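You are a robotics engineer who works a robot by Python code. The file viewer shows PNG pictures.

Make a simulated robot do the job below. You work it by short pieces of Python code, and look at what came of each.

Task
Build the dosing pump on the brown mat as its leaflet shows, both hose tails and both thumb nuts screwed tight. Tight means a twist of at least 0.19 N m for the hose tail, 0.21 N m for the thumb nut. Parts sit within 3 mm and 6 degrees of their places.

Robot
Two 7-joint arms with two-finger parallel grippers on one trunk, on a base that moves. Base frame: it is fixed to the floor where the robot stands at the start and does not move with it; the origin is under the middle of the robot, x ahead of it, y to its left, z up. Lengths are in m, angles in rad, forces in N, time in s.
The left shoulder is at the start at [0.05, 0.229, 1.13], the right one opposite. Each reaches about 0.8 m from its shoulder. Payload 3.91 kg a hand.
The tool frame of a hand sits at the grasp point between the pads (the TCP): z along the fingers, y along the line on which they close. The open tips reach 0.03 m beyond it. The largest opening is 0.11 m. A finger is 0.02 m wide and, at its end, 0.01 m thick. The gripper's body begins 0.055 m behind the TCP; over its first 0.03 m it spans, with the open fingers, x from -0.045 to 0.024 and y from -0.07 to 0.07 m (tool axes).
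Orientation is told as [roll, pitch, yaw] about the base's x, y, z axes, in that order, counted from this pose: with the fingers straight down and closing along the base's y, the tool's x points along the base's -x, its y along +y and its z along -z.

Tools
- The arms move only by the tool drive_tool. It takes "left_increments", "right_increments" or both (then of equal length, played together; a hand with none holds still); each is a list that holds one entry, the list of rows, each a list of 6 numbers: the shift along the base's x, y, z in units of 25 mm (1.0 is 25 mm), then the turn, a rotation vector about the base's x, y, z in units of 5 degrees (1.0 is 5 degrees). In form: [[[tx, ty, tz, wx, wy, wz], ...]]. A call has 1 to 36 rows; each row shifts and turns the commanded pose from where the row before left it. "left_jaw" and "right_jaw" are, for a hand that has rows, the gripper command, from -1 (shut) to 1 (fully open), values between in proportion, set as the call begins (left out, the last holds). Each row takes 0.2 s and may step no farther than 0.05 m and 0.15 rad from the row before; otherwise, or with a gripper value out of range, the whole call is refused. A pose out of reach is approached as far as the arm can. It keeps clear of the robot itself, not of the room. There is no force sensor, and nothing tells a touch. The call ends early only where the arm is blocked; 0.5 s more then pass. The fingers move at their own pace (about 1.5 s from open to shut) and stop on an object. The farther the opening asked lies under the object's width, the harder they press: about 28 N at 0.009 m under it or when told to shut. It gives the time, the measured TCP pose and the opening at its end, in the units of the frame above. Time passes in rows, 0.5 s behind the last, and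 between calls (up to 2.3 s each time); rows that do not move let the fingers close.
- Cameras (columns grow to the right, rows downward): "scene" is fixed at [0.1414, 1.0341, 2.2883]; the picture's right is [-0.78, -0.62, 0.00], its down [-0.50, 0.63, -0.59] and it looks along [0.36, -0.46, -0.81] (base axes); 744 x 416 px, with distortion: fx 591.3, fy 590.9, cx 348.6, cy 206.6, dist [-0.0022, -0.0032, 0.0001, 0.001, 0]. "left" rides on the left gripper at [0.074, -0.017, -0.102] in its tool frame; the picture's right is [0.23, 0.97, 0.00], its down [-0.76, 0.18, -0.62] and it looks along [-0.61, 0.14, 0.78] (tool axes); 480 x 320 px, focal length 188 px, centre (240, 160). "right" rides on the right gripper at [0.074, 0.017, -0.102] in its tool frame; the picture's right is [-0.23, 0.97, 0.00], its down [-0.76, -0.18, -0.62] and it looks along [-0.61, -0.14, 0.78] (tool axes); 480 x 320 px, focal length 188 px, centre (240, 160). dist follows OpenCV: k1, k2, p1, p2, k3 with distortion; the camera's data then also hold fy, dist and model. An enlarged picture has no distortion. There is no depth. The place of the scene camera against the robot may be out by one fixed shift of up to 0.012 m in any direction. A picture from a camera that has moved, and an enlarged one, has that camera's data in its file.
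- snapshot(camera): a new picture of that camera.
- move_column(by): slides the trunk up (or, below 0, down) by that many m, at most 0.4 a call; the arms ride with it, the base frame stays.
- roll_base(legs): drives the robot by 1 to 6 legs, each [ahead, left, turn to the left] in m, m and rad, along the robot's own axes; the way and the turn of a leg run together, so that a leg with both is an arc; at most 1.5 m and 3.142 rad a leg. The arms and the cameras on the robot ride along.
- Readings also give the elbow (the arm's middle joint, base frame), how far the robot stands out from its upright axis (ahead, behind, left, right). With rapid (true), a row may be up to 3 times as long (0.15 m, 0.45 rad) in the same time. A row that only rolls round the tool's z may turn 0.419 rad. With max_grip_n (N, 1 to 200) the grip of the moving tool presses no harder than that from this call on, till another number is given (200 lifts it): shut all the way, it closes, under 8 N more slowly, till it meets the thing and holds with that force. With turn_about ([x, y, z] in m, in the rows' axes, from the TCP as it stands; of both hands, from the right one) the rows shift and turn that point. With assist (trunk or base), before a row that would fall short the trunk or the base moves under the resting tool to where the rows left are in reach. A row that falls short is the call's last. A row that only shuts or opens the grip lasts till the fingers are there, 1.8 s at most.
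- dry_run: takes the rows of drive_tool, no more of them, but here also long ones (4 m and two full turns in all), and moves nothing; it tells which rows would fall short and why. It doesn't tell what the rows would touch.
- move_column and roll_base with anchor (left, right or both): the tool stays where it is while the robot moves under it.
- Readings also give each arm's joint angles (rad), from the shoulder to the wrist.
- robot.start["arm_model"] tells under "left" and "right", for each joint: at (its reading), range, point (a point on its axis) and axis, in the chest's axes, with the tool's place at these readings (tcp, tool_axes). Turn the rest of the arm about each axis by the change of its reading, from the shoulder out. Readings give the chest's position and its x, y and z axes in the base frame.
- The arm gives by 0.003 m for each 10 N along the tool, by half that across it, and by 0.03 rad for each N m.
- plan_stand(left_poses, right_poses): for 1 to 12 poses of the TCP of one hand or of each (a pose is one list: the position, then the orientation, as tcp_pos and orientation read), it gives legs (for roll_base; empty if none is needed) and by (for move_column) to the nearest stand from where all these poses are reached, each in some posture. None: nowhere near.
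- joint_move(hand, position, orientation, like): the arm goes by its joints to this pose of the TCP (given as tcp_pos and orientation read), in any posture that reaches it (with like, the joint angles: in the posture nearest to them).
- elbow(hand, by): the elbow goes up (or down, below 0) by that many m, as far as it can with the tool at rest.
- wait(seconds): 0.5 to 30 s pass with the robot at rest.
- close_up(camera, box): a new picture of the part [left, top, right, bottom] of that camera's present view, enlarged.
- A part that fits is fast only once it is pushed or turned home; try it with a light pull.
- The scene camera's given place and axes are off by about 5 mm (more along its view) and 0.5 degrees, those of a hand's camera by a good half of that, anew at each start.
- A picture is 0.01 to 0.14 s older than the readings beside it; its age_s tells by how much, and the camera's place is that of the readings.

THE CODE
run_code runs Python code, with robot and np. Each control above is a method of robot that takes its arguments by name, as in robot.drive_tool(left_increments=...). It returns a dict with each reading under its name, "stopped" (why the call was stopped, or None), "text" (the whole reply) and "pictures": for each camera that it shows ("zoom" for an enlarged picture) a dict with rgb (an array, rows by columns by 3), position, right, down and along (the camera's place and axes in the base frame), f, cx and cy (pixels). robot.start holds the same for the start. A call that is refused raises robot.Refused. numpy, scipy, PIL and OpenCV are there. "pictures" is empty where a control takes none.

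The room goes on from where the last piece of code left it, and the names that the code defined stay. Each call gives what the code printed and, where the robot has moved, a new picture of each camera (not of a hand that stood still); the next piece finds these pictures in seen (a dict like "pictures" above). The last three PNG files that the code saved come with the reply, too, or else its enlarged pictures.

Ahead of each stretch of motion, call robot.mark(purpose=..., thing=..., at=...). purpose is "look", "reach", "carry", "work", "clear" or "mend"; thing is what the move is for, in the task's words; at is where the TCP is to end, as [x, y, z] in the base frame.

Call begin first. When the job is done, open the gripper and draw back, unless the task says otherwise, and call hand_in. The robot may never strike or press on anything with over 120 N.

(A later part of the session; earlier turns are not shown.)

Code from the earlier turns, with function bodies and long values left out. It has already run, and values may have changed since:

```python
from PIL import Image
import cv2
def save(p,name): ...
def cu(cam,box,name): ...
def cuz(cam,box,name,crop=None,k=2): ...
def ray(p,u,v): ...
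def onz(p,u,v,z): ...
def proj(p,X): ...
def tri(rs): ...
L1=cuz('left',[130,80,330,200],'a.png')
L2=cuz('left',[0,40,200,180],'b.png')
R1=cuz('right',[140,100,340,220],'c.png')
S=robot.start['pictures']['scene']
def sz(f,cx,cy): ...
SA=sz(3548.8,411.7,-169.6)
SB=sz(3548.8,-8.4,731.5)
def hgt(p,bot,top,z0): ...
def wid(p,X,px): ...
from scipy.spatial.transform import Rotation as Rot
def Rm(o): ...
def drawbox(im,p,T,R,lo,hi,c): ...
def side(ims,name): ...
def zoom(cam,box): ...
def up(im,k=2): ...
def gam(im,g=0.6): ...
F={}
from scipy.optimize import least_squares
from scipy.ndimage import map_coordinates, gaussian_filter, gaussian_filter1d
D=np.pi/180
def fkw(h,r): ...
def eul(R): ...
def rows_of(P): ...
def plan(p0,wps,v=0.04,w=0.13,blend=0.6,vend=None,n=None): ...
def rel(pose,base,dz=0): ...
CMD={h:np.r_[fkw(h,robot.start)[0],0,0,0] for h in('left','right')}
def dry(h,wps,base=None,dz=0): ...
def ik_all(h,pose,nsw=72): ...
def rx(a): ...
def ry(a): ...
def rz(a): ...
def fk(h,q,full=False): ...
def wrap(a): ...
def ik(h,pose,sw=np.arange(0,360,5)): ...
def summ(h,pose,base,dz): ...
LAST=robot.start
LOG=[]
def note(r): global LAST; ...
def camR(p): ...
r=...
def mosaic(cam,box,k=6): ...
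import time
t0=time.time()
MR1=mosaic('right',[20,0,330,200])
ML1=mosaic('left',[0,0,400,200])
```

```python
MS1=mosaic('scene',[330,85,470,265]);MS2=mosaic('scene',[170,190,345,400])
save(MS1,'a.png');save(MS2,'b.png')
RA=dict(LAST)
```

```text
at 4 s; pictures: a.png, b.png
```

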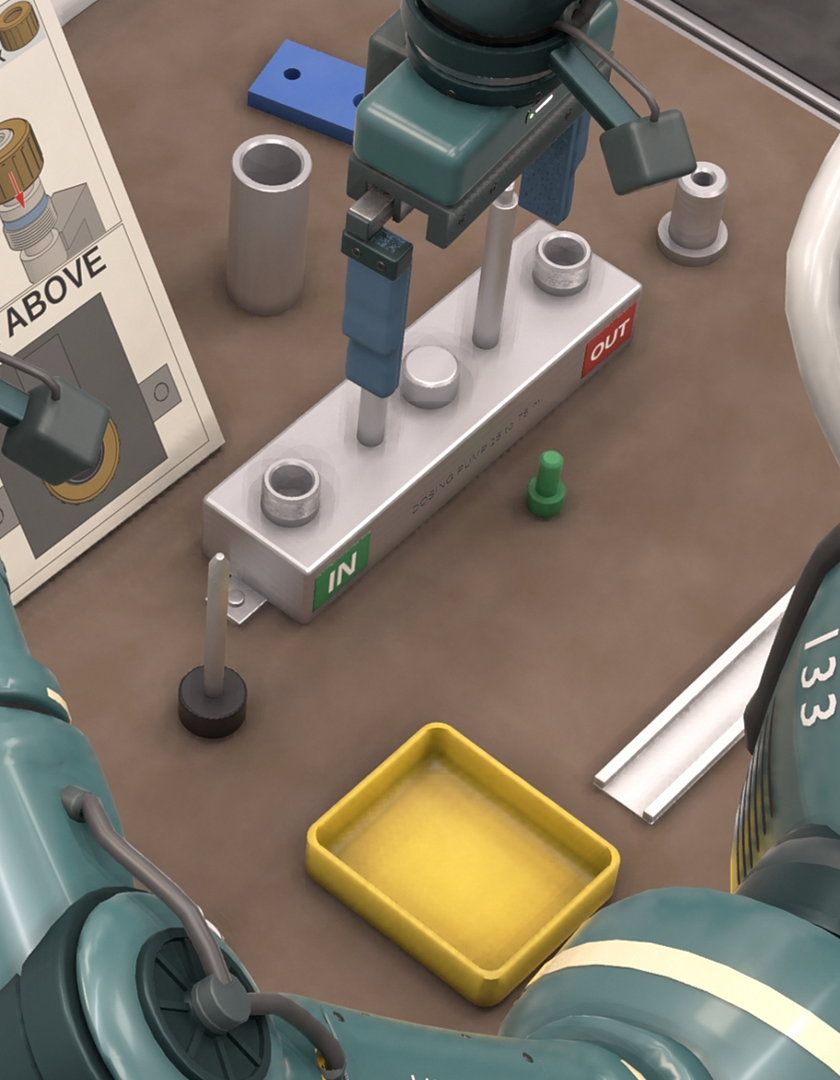

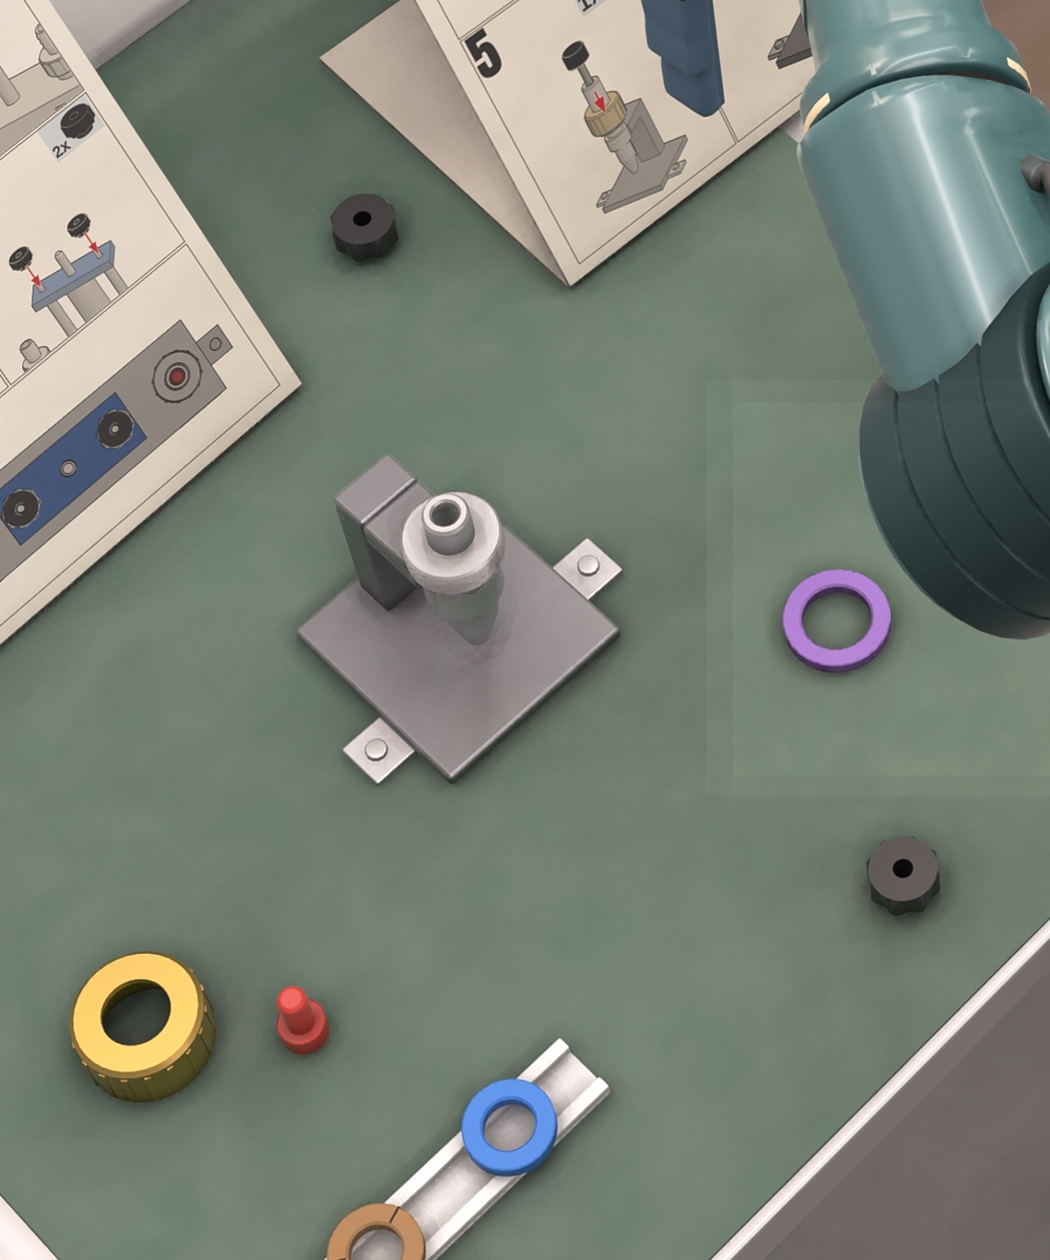

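```python
MNT={'left':(np.array([.074,-.017,-.102]),Rot.from_euler('ZYX',[1.3408,0,-.672]).as_matrix()),'right':(np.array([.074,.017,-.102]),Rot.from_euler('ZYX',[1.8008,0,-.672]).as_matrix())}
def handpose(h,r,p=None):
    T1,R1_=fkw(h,r);T2=np.array(r[h+'_tcp_pos']);R2=Rm(r[h+'_orientation'])
    Ts=[T1,T2];Rs=[R1_,R2];w=[1,2]
    if p is not None: Rs.append(camR(p)@MNT[h][1].T);w.append(1)
    R=Rot.from_matrix(np.array(Rs)).mean(w).as_matrix()
    if p is not None: Ts.append(p['position']-R@MNT[h][0])
    return np.mean(Ts,0),R
SH={};OBS=[];FOBS=[];PRI=[]
def addshot(name,h,r,p):
    T,R=handpose(h,r,p);SH[name]=dict(h=h,T=T,R=R,gap=r[h+'_finger_gap'],d=np.zeros(6))
def ob(shot,p,d,sig=1.5,k=1,dx=0):
    for n,(u,v) in d.items():
        OBS.append((shot,n,((u-dx)/k-p['cx'])/p['f'],(v/k-p['cy'])/p['f'],sig/p['f']))
def fob(shot,p,d,sig=1.5,k=1,dx=0):
    for n,(u,v) in d.items():
        FOBS.append((shot,n,((u-dx)/k-p['cx'])/p['f'],(v/k-p['cy'])/p['f'],sig/p['f']))
CAL={'left':np.zeros(6),'right':np.zeros(6),'scene':np.zeros(6),'fin':np.zeros(3)};PT={}
rv=lambda v:Rot.from_rotvec(v).as_matrix()
SR=camR(S)
def mount(h,CAL=CAL): return MNT[h][0]+CAL[h][:3],MNT[h][1]@rv(CAL[h][3:])
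def shotpose(s,d=None):
    s=SH[s];d=s['d'] if d is None else d
    return s['T']+d[:3],rv(d[3:])@s['R']
def campose(shot,CAL=CAL,d=None):
    if shot=='scene': return S['position']+CAL['scene'][:3],SR@rv(CAL['scene'][3:])
    T,R=shotpose(shot,d);t,Rc=mount(SH[shot]['h'],CAL);return T+R@t,R@Rc
def cam(shot,p):
    o,R=campose(shot);q=dict(p);q.update(position=o,right=R[:,0],down=R[:,1],along=R[:,2]);q['fy']=q['f'];return q
def BA(verbose=True):
    names=sorted({o[1] for o in OBS});shots=list(SH)
    for n in names:
        if n not in PT:
            rs=[]
            for o in OBS:
                if o[1]==n:
                    c,R=campose(o[0]);d=R@[o[2],o[3],1];rs.append((c,d/np.linalg.norm(d)))
            PT[n]=tri(rs)[0] if len({o[0] for o in OBS if o[1]==n})>1 else rs[0][0]+rs[0][1]*(0.88-rs[0][0][2])/rs[0][1][2]
    x0=np.r_[CAL['left'],CAL['right'],CAL['scene'],CAL['fin'],np.concatenate([SH[s]['d'] for s in shots]),np.concatenate([PT[n] for n in names])]
    def un(x):
        C={'left':x[:6],'right':x[6:12],'scene':x[12:18],'fin':x[18:21]};k=21+6*len(shots)
        return C,dict(zip(shots,x[21:k].reshape(-1,6))),dict(zip(names,x[k:].reshape(-1,3)))
    def res(x):
        C,ds,P=un(x);cp={s:campose(s,C,ds[s]) for s in shots};cp['scene']=campose('scene',C);out=[]
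        for s,n,a,b,sg in OBS:
            X=(P[n]-cp[s][0])@cp[s][1];out+=[(X[0]/X[2]-a)/sg,(X[1]/X[2]-b)/sg]
        mt={h:mount(h,C) for h in('left','right')}
        for s,(sx,sy),a,b,sg in FOBS:
            Q=np.array([sx*(.01+C['fin'][0]),sy*(SH[s]['gap']/2+C['fin'][1]),.03+C['fin'][2]]);t,Rc=mt[SH[s]['h']]
            X=(Q-t)@Rc;out+=[(X[0]/X[2]-a)/sg,(X[1]/X[2]-b)/sg]
        for h in('left','right'): out+=list(C[h][:3]/.0025)+list(C[h][3:]/.004)
        out+=list(C['scene'][:3]/.01)+list(C['scene'][3:]/.007)+list(C['fin']/[.0005,.001,.001])
        for s in shots: out+=list(ds[s][:3]/.0005)+list(ds[s][3:]/.0008)
        for fn in PRI: out+=list(np.atleast_1d(fn(P)))
        for n in names: out.append((P[n][2]-.9)/1.0)
        return np.array(out)
    so=least_squares(res,x0,loss='soft_l1',f_scale=2,x_scale=.001)
    C,ds,P=un(so.x);CAL.update({k:v.copy() for k,v in C.items()});PT.update({k:v.copy() for k,v in P.items()})
    for s in shots: SH[s]['d']=ds[s].copy()
    r=res(so.x);sd=np.sqrt(np.diag(np.linalg.inv(so.jac.T@so.jac)));Cs,_,Ps=un(sd)
    if verbose:
        print('rms',r.std().round(2))
        for k in C: print(k,(C[k]*1e3).round(1),'+-',(Cs[k]*1e3).round(1))
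        for i,o in enumerate(OBS+FOBS):
            if np.hypot(*r[2*i:2*i+2])>2.5: print('  outlier',o[0],o[1],r[2*i:2*i+2].round(1))
    return Ps
for h,k in(('left','L'),('right','R')):
    addshot(k+'0',h,robot.start,robot.start['pictures'][h])
addshot('L1','left',RA,ML1);addshot('R1','right',RA,MR1)
ob('scene',MS1,dict(IN=(291,480),OUT=(564,250),boss=(431,366),green=(551,458),needle=(220,557),guide=(703,178),cyl=(272,161),tab=(237,597),FNbr=(224,442),FNt1=(162,391),sh2=(504,200)))
ob('scene',MS2,dict(nut2=(362,218),nut1=(903,868),ring=(837,617),red=(292,997),noz=(445,512),nt1=(588,564),nt2=(376,748),yel=(136,1012),blue=(510,1124),FNbl=(570,285),DPbr=(301,383),DPred=(177,376),DPc=(68,468)))
ob('scene',SA,dict(plunger=(562,163),tailA=(484,18)));ob('scene',SB,dict(st2=(390,160),sh1=(265,299)));ob('scene',sz(3551.3,-428.7,581.6),dict(tailB=(503,217)))
ob('R1',MR1,dict(IN=(1186,733),OUT=(714,791),boss=(946,760),green=(875,583),needle=(1416,684),guide=(494,782),cyl=(974,1041),tab=(1280,664),FNbr=(1163,816),FNt1=(1211,895),sh2=(771,887),st2=(745,930),sh1=(1003,858),tailA=(1716,310),tailB=(106,264),FNt2=(1451,875),FNc=(1331,885),rail=(1059,25)))
ob('L1',ML1,dict(IN=(326,256),needle=(500,262),FNbr=(389,395),FNt1=(396,493),FNt2=(694,586),FNc=(548,541),tailA=(982,71),ring=(1524,254),nut2=(1348,874),noz=(1734,691),nt1=(1562,535),nt2=(1795,615),red=(2095,556),yel=(2108,668),blue=(2163,293),FNbl=(1308,696),DPbr=(1496,836),DPred=(1566,926),DPc=(1671,950)))
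ob('L0',L1,dict(tailA=(253,211),tab=(94,230)),1.0);ob('L0',L2,dict(guide=(45,238)),1.0)
ob('L0',F['l2'],dict(plunger=(758,308),nut1=(1209,238),ring=(869,391)),1.2,1.5,724);ob('L0',F['l1'],dict(rail=(418,68)),1.5,1.5)
ob('R0',R1,dict(rail=(427,81)),1.5)
fob('L0',F['l1'],{(1,-1):(457,124),(-1,-1):(458,318)},2,1.5);fob('L0',F['l2'],{(1,1):(991,98),(-1,1):(908,256)},2,1.5,724)
fob('R0',F['r1'],{(1,-1):(481,96),(-1,-1):(557,254)},2,1.5);fob('R0',F['r2'],{(1,1):(977,116),(-1,1):(973,302)},2,1.5,724)
PRI+=[lambda P:(P['IN'][2]-P['OUT'][2])/.0003,lambda P:(P['sh1'][2]-P['sh2'][2])/.0003,lambda P:(P['red'][2]-P['green'][2])/.0003,lambda P:(P['nut1'][2]-P['nut2'][2])/.0003,lambda P:(P['tailA'][2]-P['tailB'][2])/.0003,lambda P:(P['nt1'][2]-P['nt2'][2])/.0003,lambda P:(P['FNbr'][2]-P['FNbl'][2])/.001,lambda P:(P['DPbr'][2]-P['FNbl'][2])/.001,
 lambda P:((P['IN']+P['OUT'])/2-P['boss'])[:2]/.0003,lambda P:((P['sh1']+P['sh2'])/2-P['boss'])[:2]/.0003,lambda P:(P['st2']-P['sh2'])[:2]/.0003]
sd=BA()
for n in PT: print(n,PT[n].round(4),(sd[n]*1e3).round(1))
```

```text
rms 0.38
left [-3.8 -0.5  2.1 -2.  -0.6  0.6] +- [0.9 0.4 1.5 2.4 2.  1.5]
right [ 0.  -3.2 -1.8 -3.2 -0.7 -5.3] +- [0.9 0.5 1.5 2.7 2.4 1.7]
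scene [-0.9 -4.8 -5.8 -1.7  6.7 -4.1] +- [3.8 3.7 4.5 2.8 2.5 1.7]
fin [-0.2  1.1 -0.1] +- [0.2 0.6 0.9]
DPbr [0.946  0.5684 0.8685] [2.1 1.3 2.6]
DPc [0.9725 0.6767 0.9084] [2.2 1.4 2.8]
DPred [0.9697 0.6136 0.9087] [2.3 1.3 2.9]
FNbl [0.8856 0.4511 0.8685] [1.9 1.1 2.6]
FNbr [0.8365 0.0346 0.8683] [1.8 1.6 2.6]
FNc [0.8688 0.1153 0.91  ] [1.9 1.4 2.7]
FNt1 [0.8625 0.0557 0.9084] [1.9 1.6 2.8]
FNt2 [0.8762 0.1738 0.9093] [1.9 1.2 2.7]
IN [0.7663 0.0743 0.9272] [1.6 1.2 2.5]
OUT [ 0.7471 -0.1396  0.9272] [1.7 1.8 2.5]
blue [0.6235 0.7656 0.878 ] [1.6 1.4 2.4]
boss [ 0.7567 -0.0327  0.9243] [1.6 1.4 2.7]
cyl [ 0.8867 -0.068   0.9608] [3.  2.9 4.2]
green [ 0.6835 -0.0381  0.9007] [1.5 1.7 2.4]
guide [ 0.7266 -0.2468  0.9108] [2.2 3.6 3.9]
needle [0.7371 0.1757 0.9873] [1.3 0.9 2.2]
noz [0.782  0.617  0.9965] [1.6 1.1 2.4]
nt1 [0.7766 0.5554 0.8694] [1.7 1.1 2.5]
nt2 [0.7873 0.6789 0.8694] [1.8 1.3 2.5]
nut1 [0.5686 0.5839 0.8835] [1.4 1.2 2.2]
nut2 [0.9806 0.4906 0.8835] [2.1 1.3 2.2]
plunger [0.5536 0.388  0.999 ] [1.3 0.8 2. ]
rail [0.5297 0.096  0.864 ] [1.3 0.9 2.3]
red [0.7213 0.7864 0.9007] [1.7 1.5 2.4]
ring [0.6715 0.5064 0.8703] [1.4 1.  2.3]
sh1 [0.7604 0.013  1.0114] [1.6 1.3 2.4]
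sh2 [ 0.753  -0.0784  1.0114] [1.6 1.6 2.4]
st2 [ 0.7531 -0.0783  1.0388] [1.6 1.7 2.4]
tab [0.7689 0.1132 0.8686] [1.8 1.3 2.8]
tailA [0.6582 0.3028 0.9066] [1.3 0.8 2.1]
tailB [ 0.5178 -0.2455  0.9066] [1.5 2.1 2.1]
yel [0.7697 0.829  0.8931] [1.8 1.6 2.5]
at 4 s; pictures: none, as the robot has not moved
```

```python
def circ(c,r,n=48,R=np.eye(3)):
    a=np.linspace(0,2*np.pi,n,endpoint=False);return np.array(c)+np.c_[r*np.cos(a),r*np.sin(a),0*a]@R.T
def crop(p,X,half,k):
    u,v=proj(p,X);x0=int(u-half);y0=int(v-half)
    M=np.array([[k,0,-x0*k],[0,k,-y0*k]],float)
    q=dict(p);q['rgb']=cv2.warpAffine(p['rgb'],M,(int(2*half*k),int(2*half*k)),flags=cv2.INTER_CUBIC);q['f']=q['fy']=p['f']*k;q['cx']=(p['cx']-x0)*k;q['cy']=(p['cy']-y0)*k
    return q
COL=[(255,0,0),(255,255,0),(0,255,255),(255,0,255),(0,255,0),(255,128,0),(0,0,255)]
def over(p,cs,g=1):
    im=np.ascontiguousarray(gam(p['rgb'],g))
    for i,c in enumerate(cs):
        for u in proj(p,circ(c[0],c[1]) if isinstance(c,tuple) else c):
            if np.abs(u).max()<1e4: cv2.circle(im,tuple(np.round(u*8).astype(int)),7,COL[i%7],-1,cv2.LINE_AA,3)
    return im
zz=lambda X,z:np.array([X[0],X[1],z])
ims=[]
for s,p in(('L1',ML1),('R1',MR1),('scene',MS1)):
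    q=crop(cam(s,p),PT['IN']-[0,0,.008],80 if s=='L1' else 53.4,3 if s=='L1' else 4.5)
    ims.append(over(q,[(PT['IN'],.015),(PT['IN'],.011),(zz(PT['IN'],.912),.011),(zz(PT['IN'],.9075),.015)]))
side(ims,'a.png');ims=[]
for s,p,n in(('L1',ML1,'red'),('R1',MR1,'green'),('scene',MS1,'green')):
    q=crop(cam(s,p),PT[n]-[0,0,.017],48,5)
    ims.append(over(q,[(PT[n],.006),(zz(PT[n],.878),.010),(zz(PT[n],.865),.010)],.7))
side(ims,'b.png');ims=[]
for s,p,n in(('R1',MR1,'tailB'),('scene',SA|{'rgb':np.zeros((417,744,3),np.uint8)},'tailA'),('L1',ML1,'tailA')):
    if s=='scene': continue
    q=crop(cam(s,p),PT[n]-[0,0,.02],120,2.5)
    ims.append(over(q,[(PT[n],.010),(zz(PT[n],.883),.0205),(zz(PT[n],.865),.0205)],.7))
side(ims,'c.png')
```

```text
at 4 s; pictures: a.png, b.png, c.png
```

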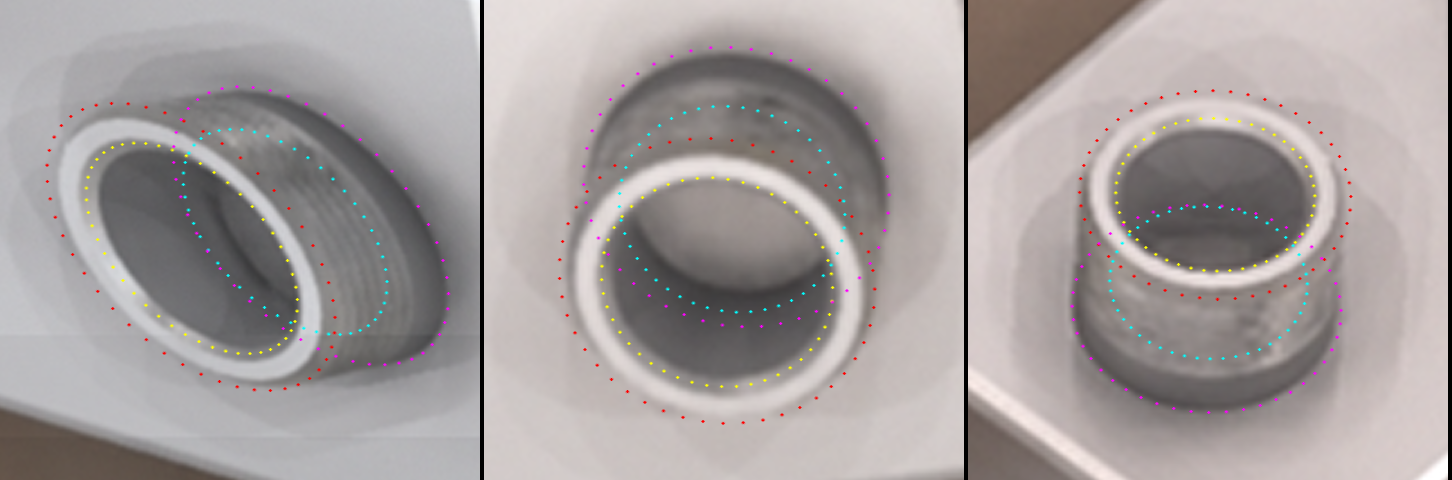

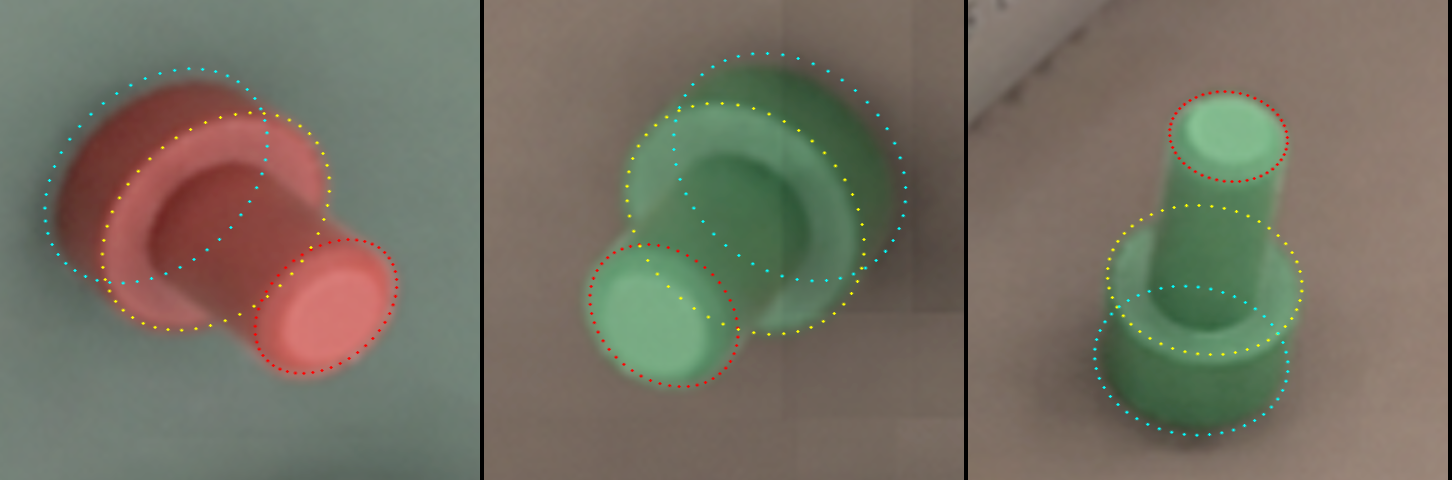

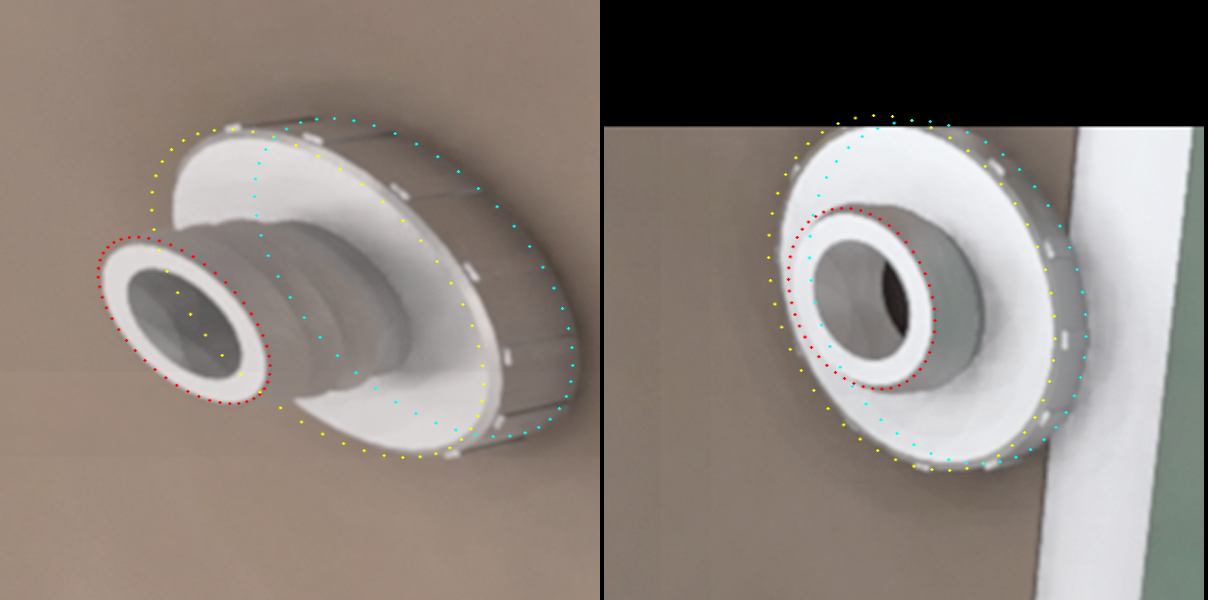

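```python
def sync(h,pic=None):
    T,R=handpose(h,LAST,pic);e=eul(R);e[2]=CMD[h][5]+wrap(e[2]-CMD[h][5]);CMD[h]=np.r_[T,e]
for h,s in(('left','L1'),('right','R1')):
    T,R=shotpose(s);CMD[h]=np.r_[T,eul(R)]
jaw=lambda g:float(np.clip(2*g/0.11-1,-1,1))
def report(h):
    r=LAST;T,R=handpose(h,r,r['pictures'].get(h) if r.get('pictures') else None)
    e=Rot.from_matrix(R@Rm(CMD[h][3:]).T).as_rotvec()
    print(h,'t',r['t'],'stopped',r['stopped'],'T',T.round(4),'err mm',((T-CMD[h][:3])*1e3).round(1),'rot err mrad',(e*1e3).round(1),'gap',r[h+'_finger_gap'],'q',np.round(r[h+'_joint angles'],3).tolist(),'chest',r['chest position'])
def run(h,P,g=None,test=True,**kw):
    rows=rows_of(P);assert len(rows)<=36,len(rows)
    if test:
        t=robot.dry_run(**{h+'_increments':[rows]})['text']
        if 'every row is in reach' not in t: print('NOT RUN:',t);raise RuntimeError(t)
    a={h+'_increments':[rows]}
    if g is not None: a[h+'_jaw']=jaw(g)
    r=note(robot.drive_tool(**a,**kw));CMD[h]=P[-1].copy();print(len(rows),'rows',end=' ');report(h)
    if r['stopped']: print(r['text'])
    return r
def go(h,wps,g=None,v=0.04,w=0.13,blend=0.6,test=True,**kw):
    return run(h,plan(CMD[h],wps,v,w,blend),g,test,**kw)
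def grip(h,g,**kw):
    return run(h,np.array([CMD[h],CMD[h]]),g,False,**kw)
def P6(X,z,yaw,pitch=0,roll=0): return np.array([X[0],X[1],z,roll*D,pitch*D,yaw*D])
robot.mark(purpose='reach',thing='green valve',at=[0.6835,-0.038,0.92])
r=go('right',[P6(PT['green']+[-.005,0,0],1.02,-90),P6(PT['green'],0.96,-95)],g=0.036)
```

```text
16 rows right t 8.0 stopped None T [ 0.6845 -0.0378  0.9586] err mm [ 1.   0.3 -1.4] rot err mrad [ 2.7 -0.4 -4.5] gap 0.0358 q [1.58, 1.042, -1.852, 2.009, -1.686, 1.319, -0.497] chest [0.2829, 0.2191, 1.2289]
at 8 s; pictures: scene, right
```

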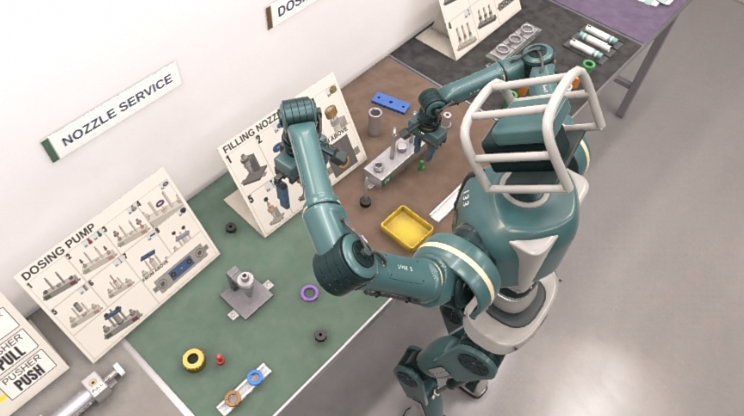

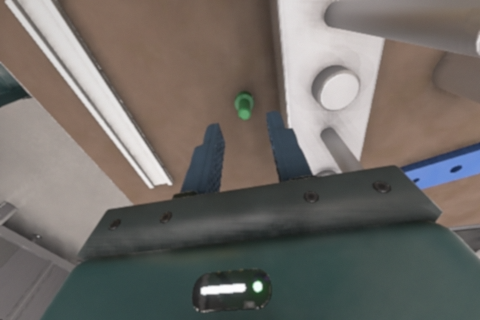

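```python
def newshot(name,h):
    p=robot.snapshot(camera=h)['pictures'][h];addshot(name,h,LAST,p);SH[name]['p']=p;return p
def look(shot,X,w=80):
    if shot=='scene': p=cam(shot,S);c='scene';W,H=744,416;w=max(w,124)
    else: p=cam(shot,SH[shot]['p']);c=SH[shot]['h'];W,H=480,320
    u,v=proj(p,X);hh=w*H/W
    x0=np.clip(u-w/2,0,W-w);y0=np.clip(v-hh/2,0,H-hh)
    q=zoom(c,[x0,y0,x0+w,y0+hh]);q['shot']=shot;return cam(shot,q)
def recam(q): return cam(q['shot'],q)
def fitc(p,c,r,rng=6,arc=None,fixr=False,pol=0,n=90,it=3,chan=None):
    """fit horizontal circle at height c[2] to edges. pol +1: brighter outside"""
    img=p['rgb'].astype(float)
    if chan is not None: img=(img@np.array(chan,float))[...,None]
    img=gaussian_filter(img,(1,1,0));c=np.array(c,float)
    a=np.linspace(0,2*np.pi,n,endpoint=False) if arc is None else np.concatenate([np.linspace(x[0],x[1],max(6,int(n*(x[1]-x[0])/360))) for x in np.reshape(arc,(-1,2))])*D
    for k in range(it):
        e=np.c_[np.cos(a),np.sin(a),0*a];t=np.c_[-np.sin(a),np.cos(a),0*a]
        U=proj(p,c+r*e);Tn=proj(p,c+r*e+1e-4*t)-U;N=np.c_[Tn[:,1],-Tn[:,0]];N/=np.linalg.norm(N,axis=1)[:,None]
        N*=np.sign(((proj(p,c+1.01*r*e)-U)*N).sum(1))[:,None]
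        s=np.arange(-rng,rng+.01,.25);Q=U[:,None]+s[None,:,None]*N[:,None]
        V=np.stack([map_coordinates(img[...,j],[Q[...,1],Q[...,0]],order=1,mode='nearest') for j in range(img.shape[2])],-1)
        G=np.gradient(V,axis=1);G=np.linalg.norm(G,axis=2) if pol==0 else np.maximum(pol*G.sum(2),0)
        j=G.argmax(1);E=Q[np.arange(len(a)),j];w=G.max(1)*((j>0)&(j<len(s)-1));w=np.minimum(w/(np.median(w)+1e-9),1.3)
        def res(x):
            rr=r if fixr else x[2]
            return ((proj(p,[x[0],x[1],c[2]]+rr*e)-E)*N).sum(1)*w
        so=least_squares(res,[c[0],c[1]]+([] if fixr else [r]),loss='cauchy',f_scale=.7,x_scale=1e-3)
        c[:2]=so.x[:2];r=r if fixr else so.x[2];rng=max(2.5,rng*.6)
    return c,r,np.median(np.abs(so.fun))
def obX(q,name,X,sig=1.0):
    ob(q['shot'],q,{name:tuple(proj(q,X))},sig)
def fingers(shot,g=None):
    T,R=shotpose(shot);g=SH[shot]['gap'] if g is None else g;f=CAL['fin']
    return np.array([T+R@[sx*(.01+f[0]),sy*(g/2+f[1]),.03+f[2]] for sy in(-1,1) for sx in(1,-1)])
newshot('R2','right')
qa=look('R2',PT['green']+[0,0,0.0],100);qb=look('R2',PT['boss']-[0,0,.005],100)
side([over(qa,[(PT['green'],.0045),(zz(PT['green'],.8775),.01),fingers('R2')],.7),over(qb,[(PT['boss'],.0135),(zz(PT['boss'],.9075),.015)])],'a.png')
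Image.open('a.png').resize((1452,480),Image.BICUBIC).save('a.png')
```

```text
at 8 s; pictures: a.png
```

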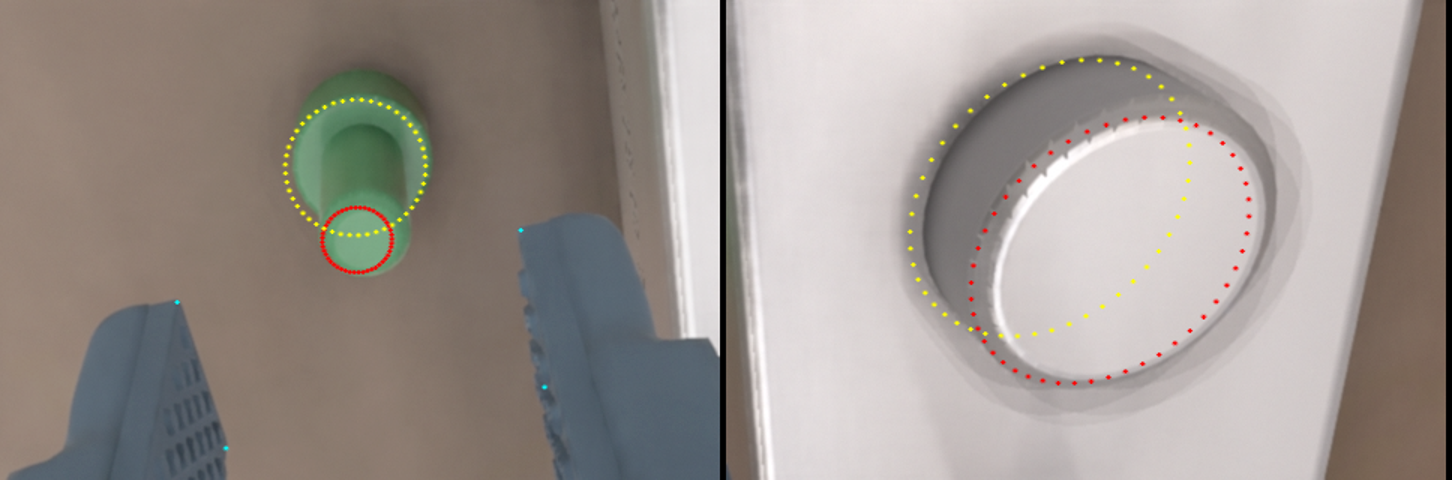

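```python
ob('R2',qa,dict(green=(364,240)),1.2,1.5)
fob('R2',qa,{(1,-1):(178,301),(-1,-1):(226,449),(1,1):(521,229)},2,1.5)
c,r_,e=fitc(qb,PT['boss']+[.0015,0,0],.013,rng=8,arc=[150,300],pol=-1);print(c,r_,e)
c2,r2,e=fitc(qb,zz(PT['boss'],.9075)+[.001,0,0],.0148,rng=8,arc=[40,200],pol=1);print(c2,r2,e)
ob('R2',qb,dict(boss=(1131,249)),2.5,1.5,726)
sd=BA()
for n in('green','boss','IN','OUT'): print(n,PT[n].round(4),(sd[n]*1e3).round(1))
T,R=shotpose('R2');print('true-cmd',((T-CMD['right'][:3])*1e3).round(1),'valve in tool',(R.T@(PT['green']-T)*1e3).round(1))
```

```text
[ 0.75834663 -0.03343546  0.92433735] 0.013017208558374673 0.24108137399471985
[ 0.75812114 -0.03277175  0.9075    ] 0.015077745206399647 0.11580260999722461
rms 0.4
left [-3.8 -0.5  2.5 -3.4 -0.6 -0. ] +- [0.5 0.3 1.  2.1 1.6 1.3]
right [-0.1 -3.3 -1.2 -4.9 -0.2 -5.7] +- [0.5 0.3 1.1 2.2 1.8 1.6]
scene [-1.7 -5.2 -7.3 -0.8  5.8 -4.1] +- [3.5 3.5 4.3 2.6 2.3 1.7]
fin [-0.2  0.9 -0.2] +- [0.1 0.2 0.9]
green [ 0.6842 -0.0381  0.9014] [0.5 0.8 1.7]
boss [ 0.7578 -0.0325  0.9247] [1.  1.1 2.3]
IN [0.7673 0.0745 0.9274] [1.  1.  2.1]
OUT [ 0.7483 -0.1394  0.9274] [1.1 1.5 2.1]
true-cmd [ 0.4  0.3 -1.2] valve in tool [-0.4  0.3 57.3]
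at 8 s; pictures: none, as the robot has not moved
```

```python
def shift(h,d,yaw=0): 
    p=CMD[h].copy();p[:3]+=d;p[5]+=yaw*D;return p
d=PT['green']+[0,0,.019]-T;print(d)
r=go('right',[shift('right',d)],v=0.02,blend=0.4)
r=grip('right',0.0)
newshot('R3','right');T,R=shotpose('R3')
qa=look('R3',T+R@[0,0,.035],100)
side([up(over(qa,[(PT['green'],.0045),(zz(PT['green'],.878),.01),fingers('R3')],.7),1.5)],'a.png')
```

```text
[ 0.00033445 -0.00025962 -0.03834257]
4 rows right t 9.2 stopped None T [ 0.6839 -0.0371  0.9202] err mm [ 0.1  1.3 -1.5] rot err mrad [ 1.9 -1.1 -2.4] gap 0.0358 q [1.496, 1.014, -1.88, 1.969, -1.759, 1.243, -0.49] chest [0.283, 0.2191, 1.2289]
1 rows right t 9.9 stopped None T [ 0.6839 -0.0371  0.9201] err mm [ 0.1  1.3 -1.6] rot err mrad [ 1.9 -1.1 -2.4] gap 0.0104 q [1.496, 1.014, -1.88, 1.969, -1.759, 1.243, -0.49] chest [0.283, 0.2191, 1.2289]
at 10 s; pictures: scene, right, a.png
```

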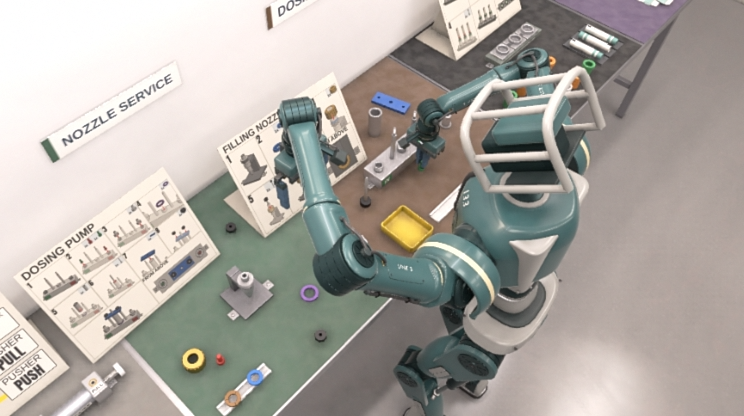

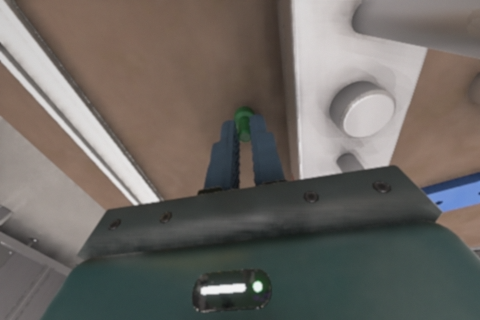

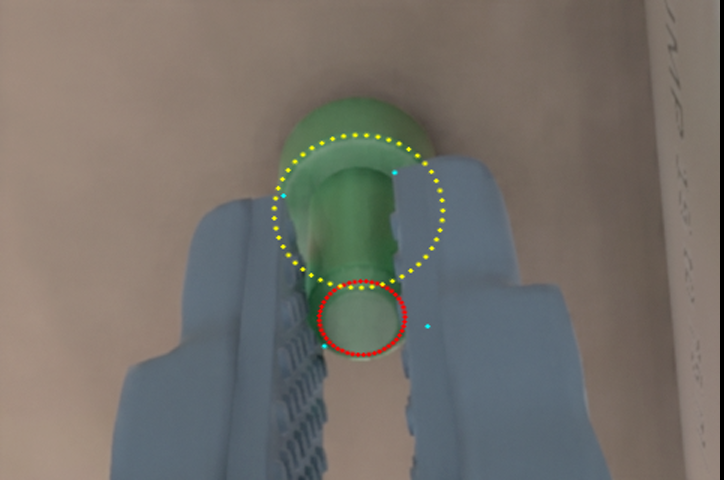

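```python
BIAS={'right':np.array([0.0003,0.0005,-0.0013])}
robot.mark(purpose='carry',thing='green valve',at=[0.767,0.0745,0.962])
X=PT['IN']-BIAS['right']
r=go('right',[P6(CMD['right'],0.985,-95),P6([0.70,0.055],1.012,-95),P6(X,1.012,-95),P6(X,1.002,-95)],v=[.03,.04,.03,.02])
newshot('R4','right');T,R=shotpose('R4')
qa=look('R4',T+R@[0,0,.055],100)
Vt=np.array([0.0002,0,0.0188])
def tc(T,R,c,r): return circ(T+R@np.array(c),r,48,R)
side([up(over(qa,[tc(T,R,Vt,.0045),tc(T,R,Vt+[0,0,.0235],.01),(PT['IN'],.0105),(PT['IN'],.0135),(zz(PT['IN'],.908),.015)],.8),2)],'a.png')
```

```text
10 rows right t 12.2 stopped None T [0.7662 0.0749 1.0026] err mm [-0.8  1.   0.6] rot err mrad [ 2.  -0.1 -2.1] gap 0.0104 q [1.627, 0.606, -1.758, 1.653, -1.538, 1.41, -0.443] chest [0.2823, 0.2186, 1.2285]
at 12 s; pictures: scene, right, a.png
```

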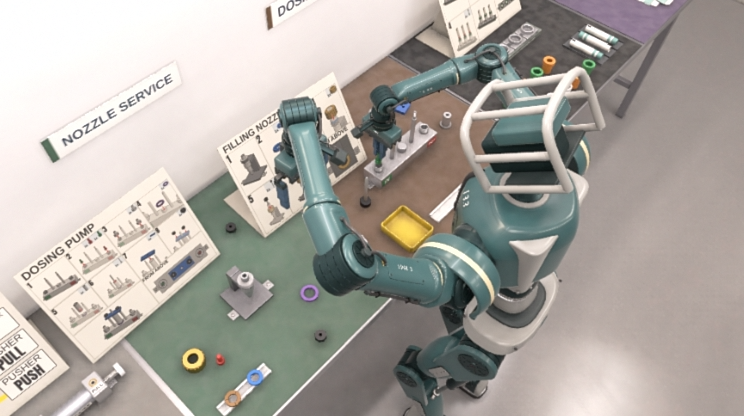

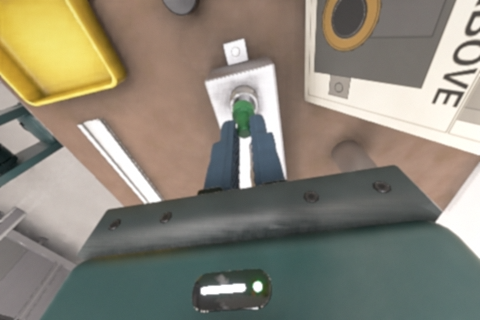

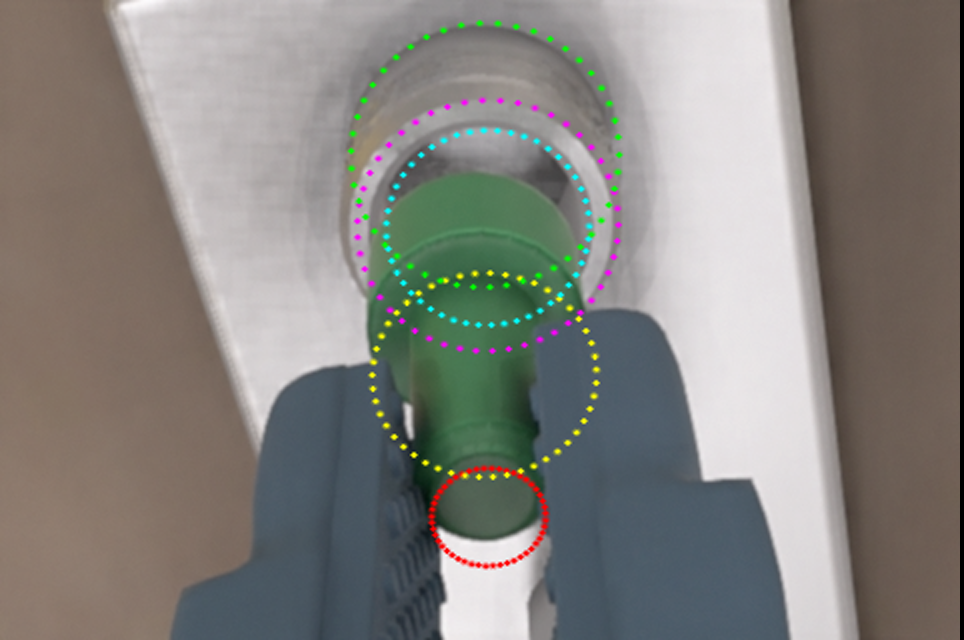

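```python
qs=look('scene',T+R@[0,0,.04]);qs2=crop(qs,T+R@[0,0,.04],110,3)
qa=look('R4',T+R@[0,0,.045],80)
side([over(qs2,[tc(T,R,Vt+[0,0,.0235],.01),tc(T,R,Vt+[0,0,.035],.01),(PT['IN'],.0105),fingers('R4')],.7),up(gam(qa['rgb'],.6),2)],'a.png')
print(robot.snapshot(camera='right')['text'])
```

```text
taken
at 12 s; pictures: a.png
```

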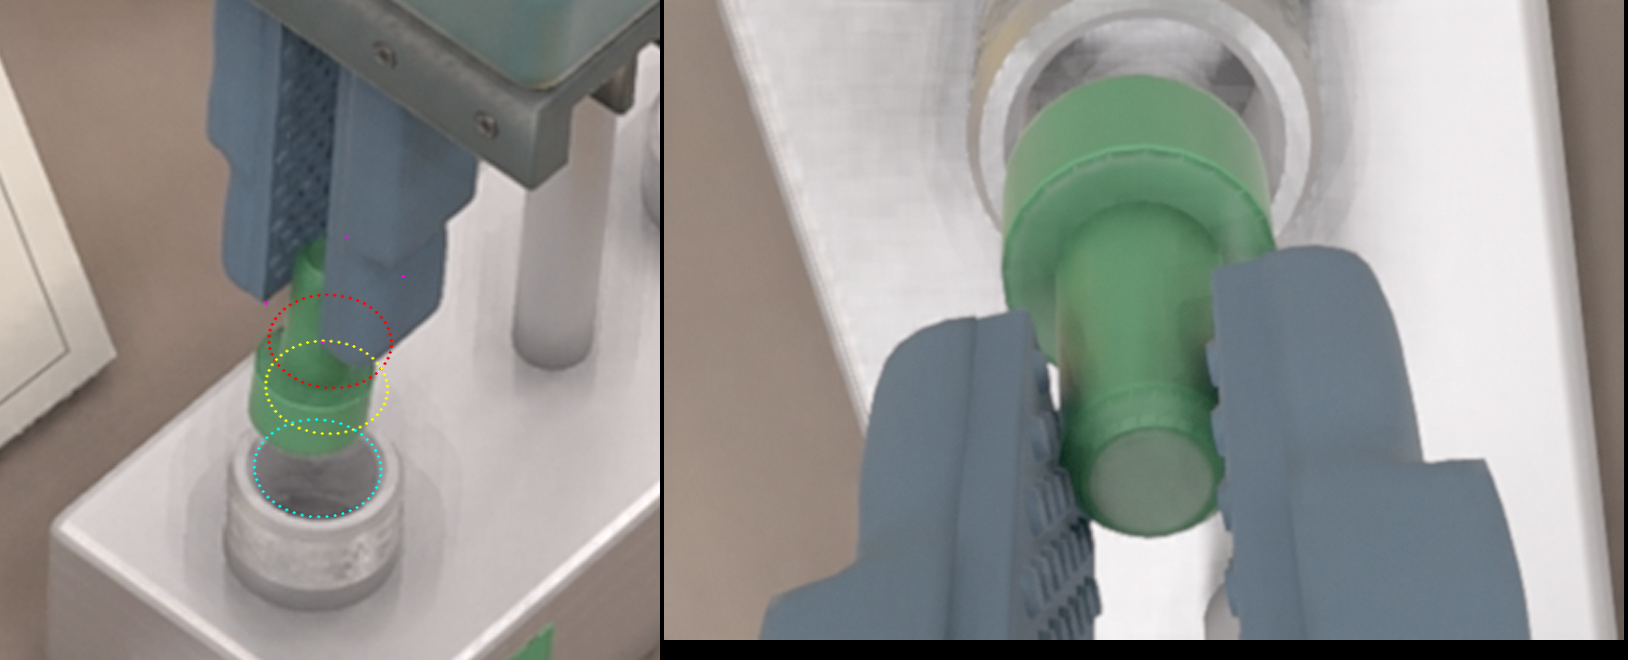

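```python
def edges(p,Xs,Xo,rng,pol=0,chan=None):
    """for curve points Xs (n,3) with outward offsets Xo, find edge pixels"""
    key='_g'+str(chan)
    if key not in p or p.get('_id')!=id(p['rgb']):
        for k in [k for k in p if k.startswith('_g')]: p.pop(k)
        img=p['rgb'].astype(float)
        if chan is not None: img=(img@np.array(chan,float))[...,None]
        p[key]=gaussian_filter(img,(1,1,0));p['_id']=id(p['rgb'])
    img=p[key];U=proj(p,Xs);Tn=np.gradient(U,axis=0);N=np.c_[Tn[:,1],-Tn[:,0]];N/=np.linalg.norm(N,axis=1)[:,None]
    N*=np.sign(((proj(p,Xo)-U)*N).sum(1))[:,None]
    s=np.arange(-rng,rng+.01,.25);Q=U[:,None]+s[None,:,None]*N[:,None]
    V=np.stack([map_coordinates(img[...,j],[Q[...,1],Q[...,0]],order=1,mode='nearest') for j in range(img.shape[2])],-1)
    G=np.gradient(V,axis=1);G=np.linalg.norm(G,axis=2) if pol==0 else np.maximum(pol*G.sum(2),0)
    j=G.argmax(1);w=G.max(1)*((j>0)&(j<len(s)-1));w=np.minimum(w/(np.median(w)+1e-9),1.2)
    return Q[np.arange(len(U)),j],N,w
def axR(x): return rv([x[3],x[4],0])
def arcpts(p,x,s,r,arc,n=None):
    """circle s below the reference along the axis; arc in degrees, 0 = toward the camera"""
    R=axR(x);c=np.array(x[:3])-R[:,2]*s;d=R.T@(p['position']-c);a0=np.arctan2(d[1],d[0])
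    a=a0+np.linspace(arc[0],arc[1],max(6,int(abs(arc[1]-arc[0])/5)))*D
    return c+np.c_[r*np.cos(a),r*np.sin(a),0*a]@R.T
def fitm(terms,x0,free,prior=None,rngs=(7,4,2.5,2.5)):
    """terms: (pic, s, r, arc, pol[,chan]); s and r may be functions of x. x=[x,y,z,rx,ry,...]"""
    x=np.array(x0,float);ev=lambda f,x:f(x) if callable(f) else f
    for rng in rngs:
        Es=[edges(t[0],arcpts(t[0],x,ev(t[1],x),ev(t[2],x),t[3]),arcpts(t[0],x,ev(t[1],x),ev(t[2],x)*1.02,t[3]),rng*t[0].get('k',1),*t[4:]) for t in terms]
        def res(y,sep=False):
            z=x.copy();z[free]=y
            o=[((proj(t[0],arcpts(t[0],z,ev(t[1],z),ev(t[2],z),t[3]))-E)*N).sum(1)*w for t,(E,N,w) in zip(terms,Es)]
            if sep: return o
            return np.concatenate(o+([np.atleast_1d(prior(z))] if prior else []))
        so=least_squares(res,x[free],loss='cauchy',f_scale=.7,x_scale=[.03 if i in(3,4) else 1e-3 for i in free]);x[free]=so.x
    print('  fit',x.round(4),'med res',[float(np.median(np.abs(o)).round(2)) for o in res(so.x,True)])
    return x
def showm(terms,x,name,k=2,g=.7,half=None,extra=[]):
    ev=lambda f,x:f(x) if callable(f) else f;ims=[];done=[]
    for t in terms:
        if any(t[0] is d for d in done): continue
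        done.append(t[0]);p=t[0];cs=[arcpts(p,x,ev(u[1],x),ev(u[2],x),u[3]) for u in terms if u[0] is p]
        U=proj(p,np.concatenate(cs));hf=half or max(40,np.ptp(U,axis=0).max()*.65)
        q=crop(p,np.concatenate(cs).mean(0),hf,240/hf);ims.append(over(q,cs+extra,g))
    side(ims,name)
qa=look('R4',T+R@[0,0,.055],100);qs=look('scene',T+R@[0,0,.05])
# port
tp=[(qa,0,lambda x:x[5],(-75,75),1),(qa,lambda x:x[6],.015,(-70,70),1),(qs,0,lambda x:x[5],(-110,110),1),(qs,lambda x:x[6],.015,(-70,70),1)]
xp=fitm(tp,[*PT['IN']+[-.0007,0,0],0,0,.011,.0195],[0,1,2,5,6]);showm(tp,xp,'a.png')
G=(-1,2,-1)
tv=[(qa,0,.0045,(-180,180),0),(qa,.0235,.010,(-80,80),0),(qa,lambda x:x[5],.010,(-55,55),-1,G),(qs,lambda x:x[5],.010,(-75,75),-1,G),(qs,.0235,.010,(-60,60),0)]
xv=fitm(tv,[*(T+R@[-.0005,0,.0225]),0.13,0,.034],[0,1,2,3,4,5]);showm(tv,xv,'b.png')
print('top in tool',(R.T@(xv[:3]-T)*1e3).round(1))
```

```text
fit [0.7667 0.075  0.9287 0.     0.     0.0116 0.0194] med res [0.2, 0.23, 0.48, 0.69]
  fit [ 0.7667  0.0742  0.98    0.1403 -0.0018  0.0337] med res [0.34, 0.29, 0.3, 0.53, 0.3]
top in tool [-0.2  0.2 22.6]
at 12 s; pictures: a.png, b.png
```

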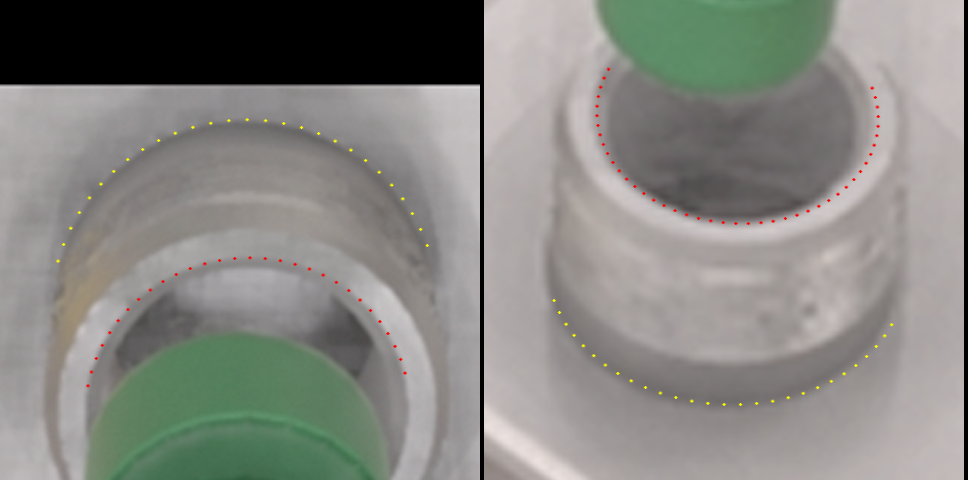

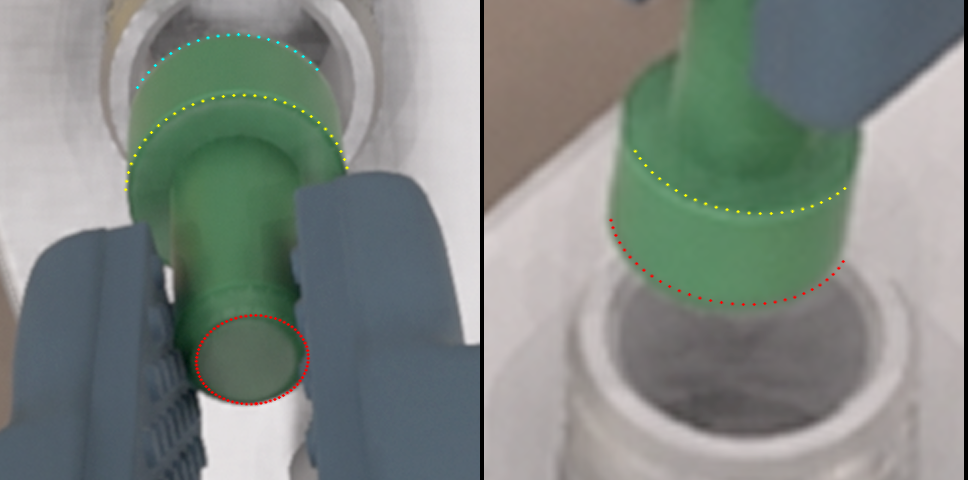

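```python
ms=cam('scene',MS1);mr=cam('R1',MR1)
ts=[(ms,0,lambda x:x[5],(-180,180),0),(mr,0,lambda x:x[5],(-180,180),0),(ms,lambda x:x[6],lambda x:x[8],(-80,80),-1),(mr,lambda x:x[6],lambda x:x[8],(-80,80),-1),(ms,lambda x:x[7],lambda x:x[8],(-75,75),-1,G),(mr,lambda x:x[7],lambda x:x[8],(-75,75),-1,G)]
xs=fitm(ts,[*PT['green'],0,0,.0045,.0235,.034,.01],[0,1,2,5,6,7,8],rngs=(3,2,2));showm(ts,xs,'a.png')
# port, each camera alone
x1=fitm([(qa,0,lambda x:x[5],(-75,75),1),(qa,.0195,.015,(-70,70),1)],xp,[0,1,2,5])
x2=fitm([(qs,0,lambda x:x[5],(-180,180),1),(qs,.0195,.015,(-70,70),1)],xp,[0,1,5])
for init in([-.0005,0,.0225,.13],[0,0,.0245,.10],[-.001,0,.021,.17]):
    tv=[(qa,0,xs[5],(-180,180),-1),(qa,xs[6],xs[8],(-80,80),0),(qa,xs[7],xs[8],(-55,55),-1,G),(qs,xs[7],xs[8],(-75,75),-1,G),(qs,xs[6],xs[8],(-60,60),0)]
    xv=fitm(tv,[*(T+R@init[:3]),init[3],0,.034],[0,1,2,3,4],rngs=(7,5,4,3,2.5,2.5))
showm(tv,xv,'b.png')
```

```text
fit [ 0.6856 -0.0404  0.8991  0.      0.      0.0046  0.0257  0.0362  0.0097] med res [0.27, 0.26, 0.22, 0.28, 0.19, 0.26]
  fit [0.7665 0.0744 0.9269 0.     0.     0.0117 0.0194] med res [0.14, 0.22]
  fit [0.7669 0.0754 0.9287 0.     0.     0.0114 0.0194] med res [0.2, 0.23]
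  fit [ 0.7666  0.075   0.9824  0.1129 -0.0071  0.034 ] med res [0.22, 0.26, 0.23, 0.52, 0.23]
  fit [0.7672 0.0767 0.9826 0.0568 0.0109 0.034 ] med res [0.01, 0.75, 0.32, 0.36, 0.86]
  fit [ 0.7666  0.075   0.9824  0.113  -0.0078  0.034 ] med res [0.24, 0.26, 0.25, 0.49, 0.21]
at 12 s; pictures: a.png, b.png
```

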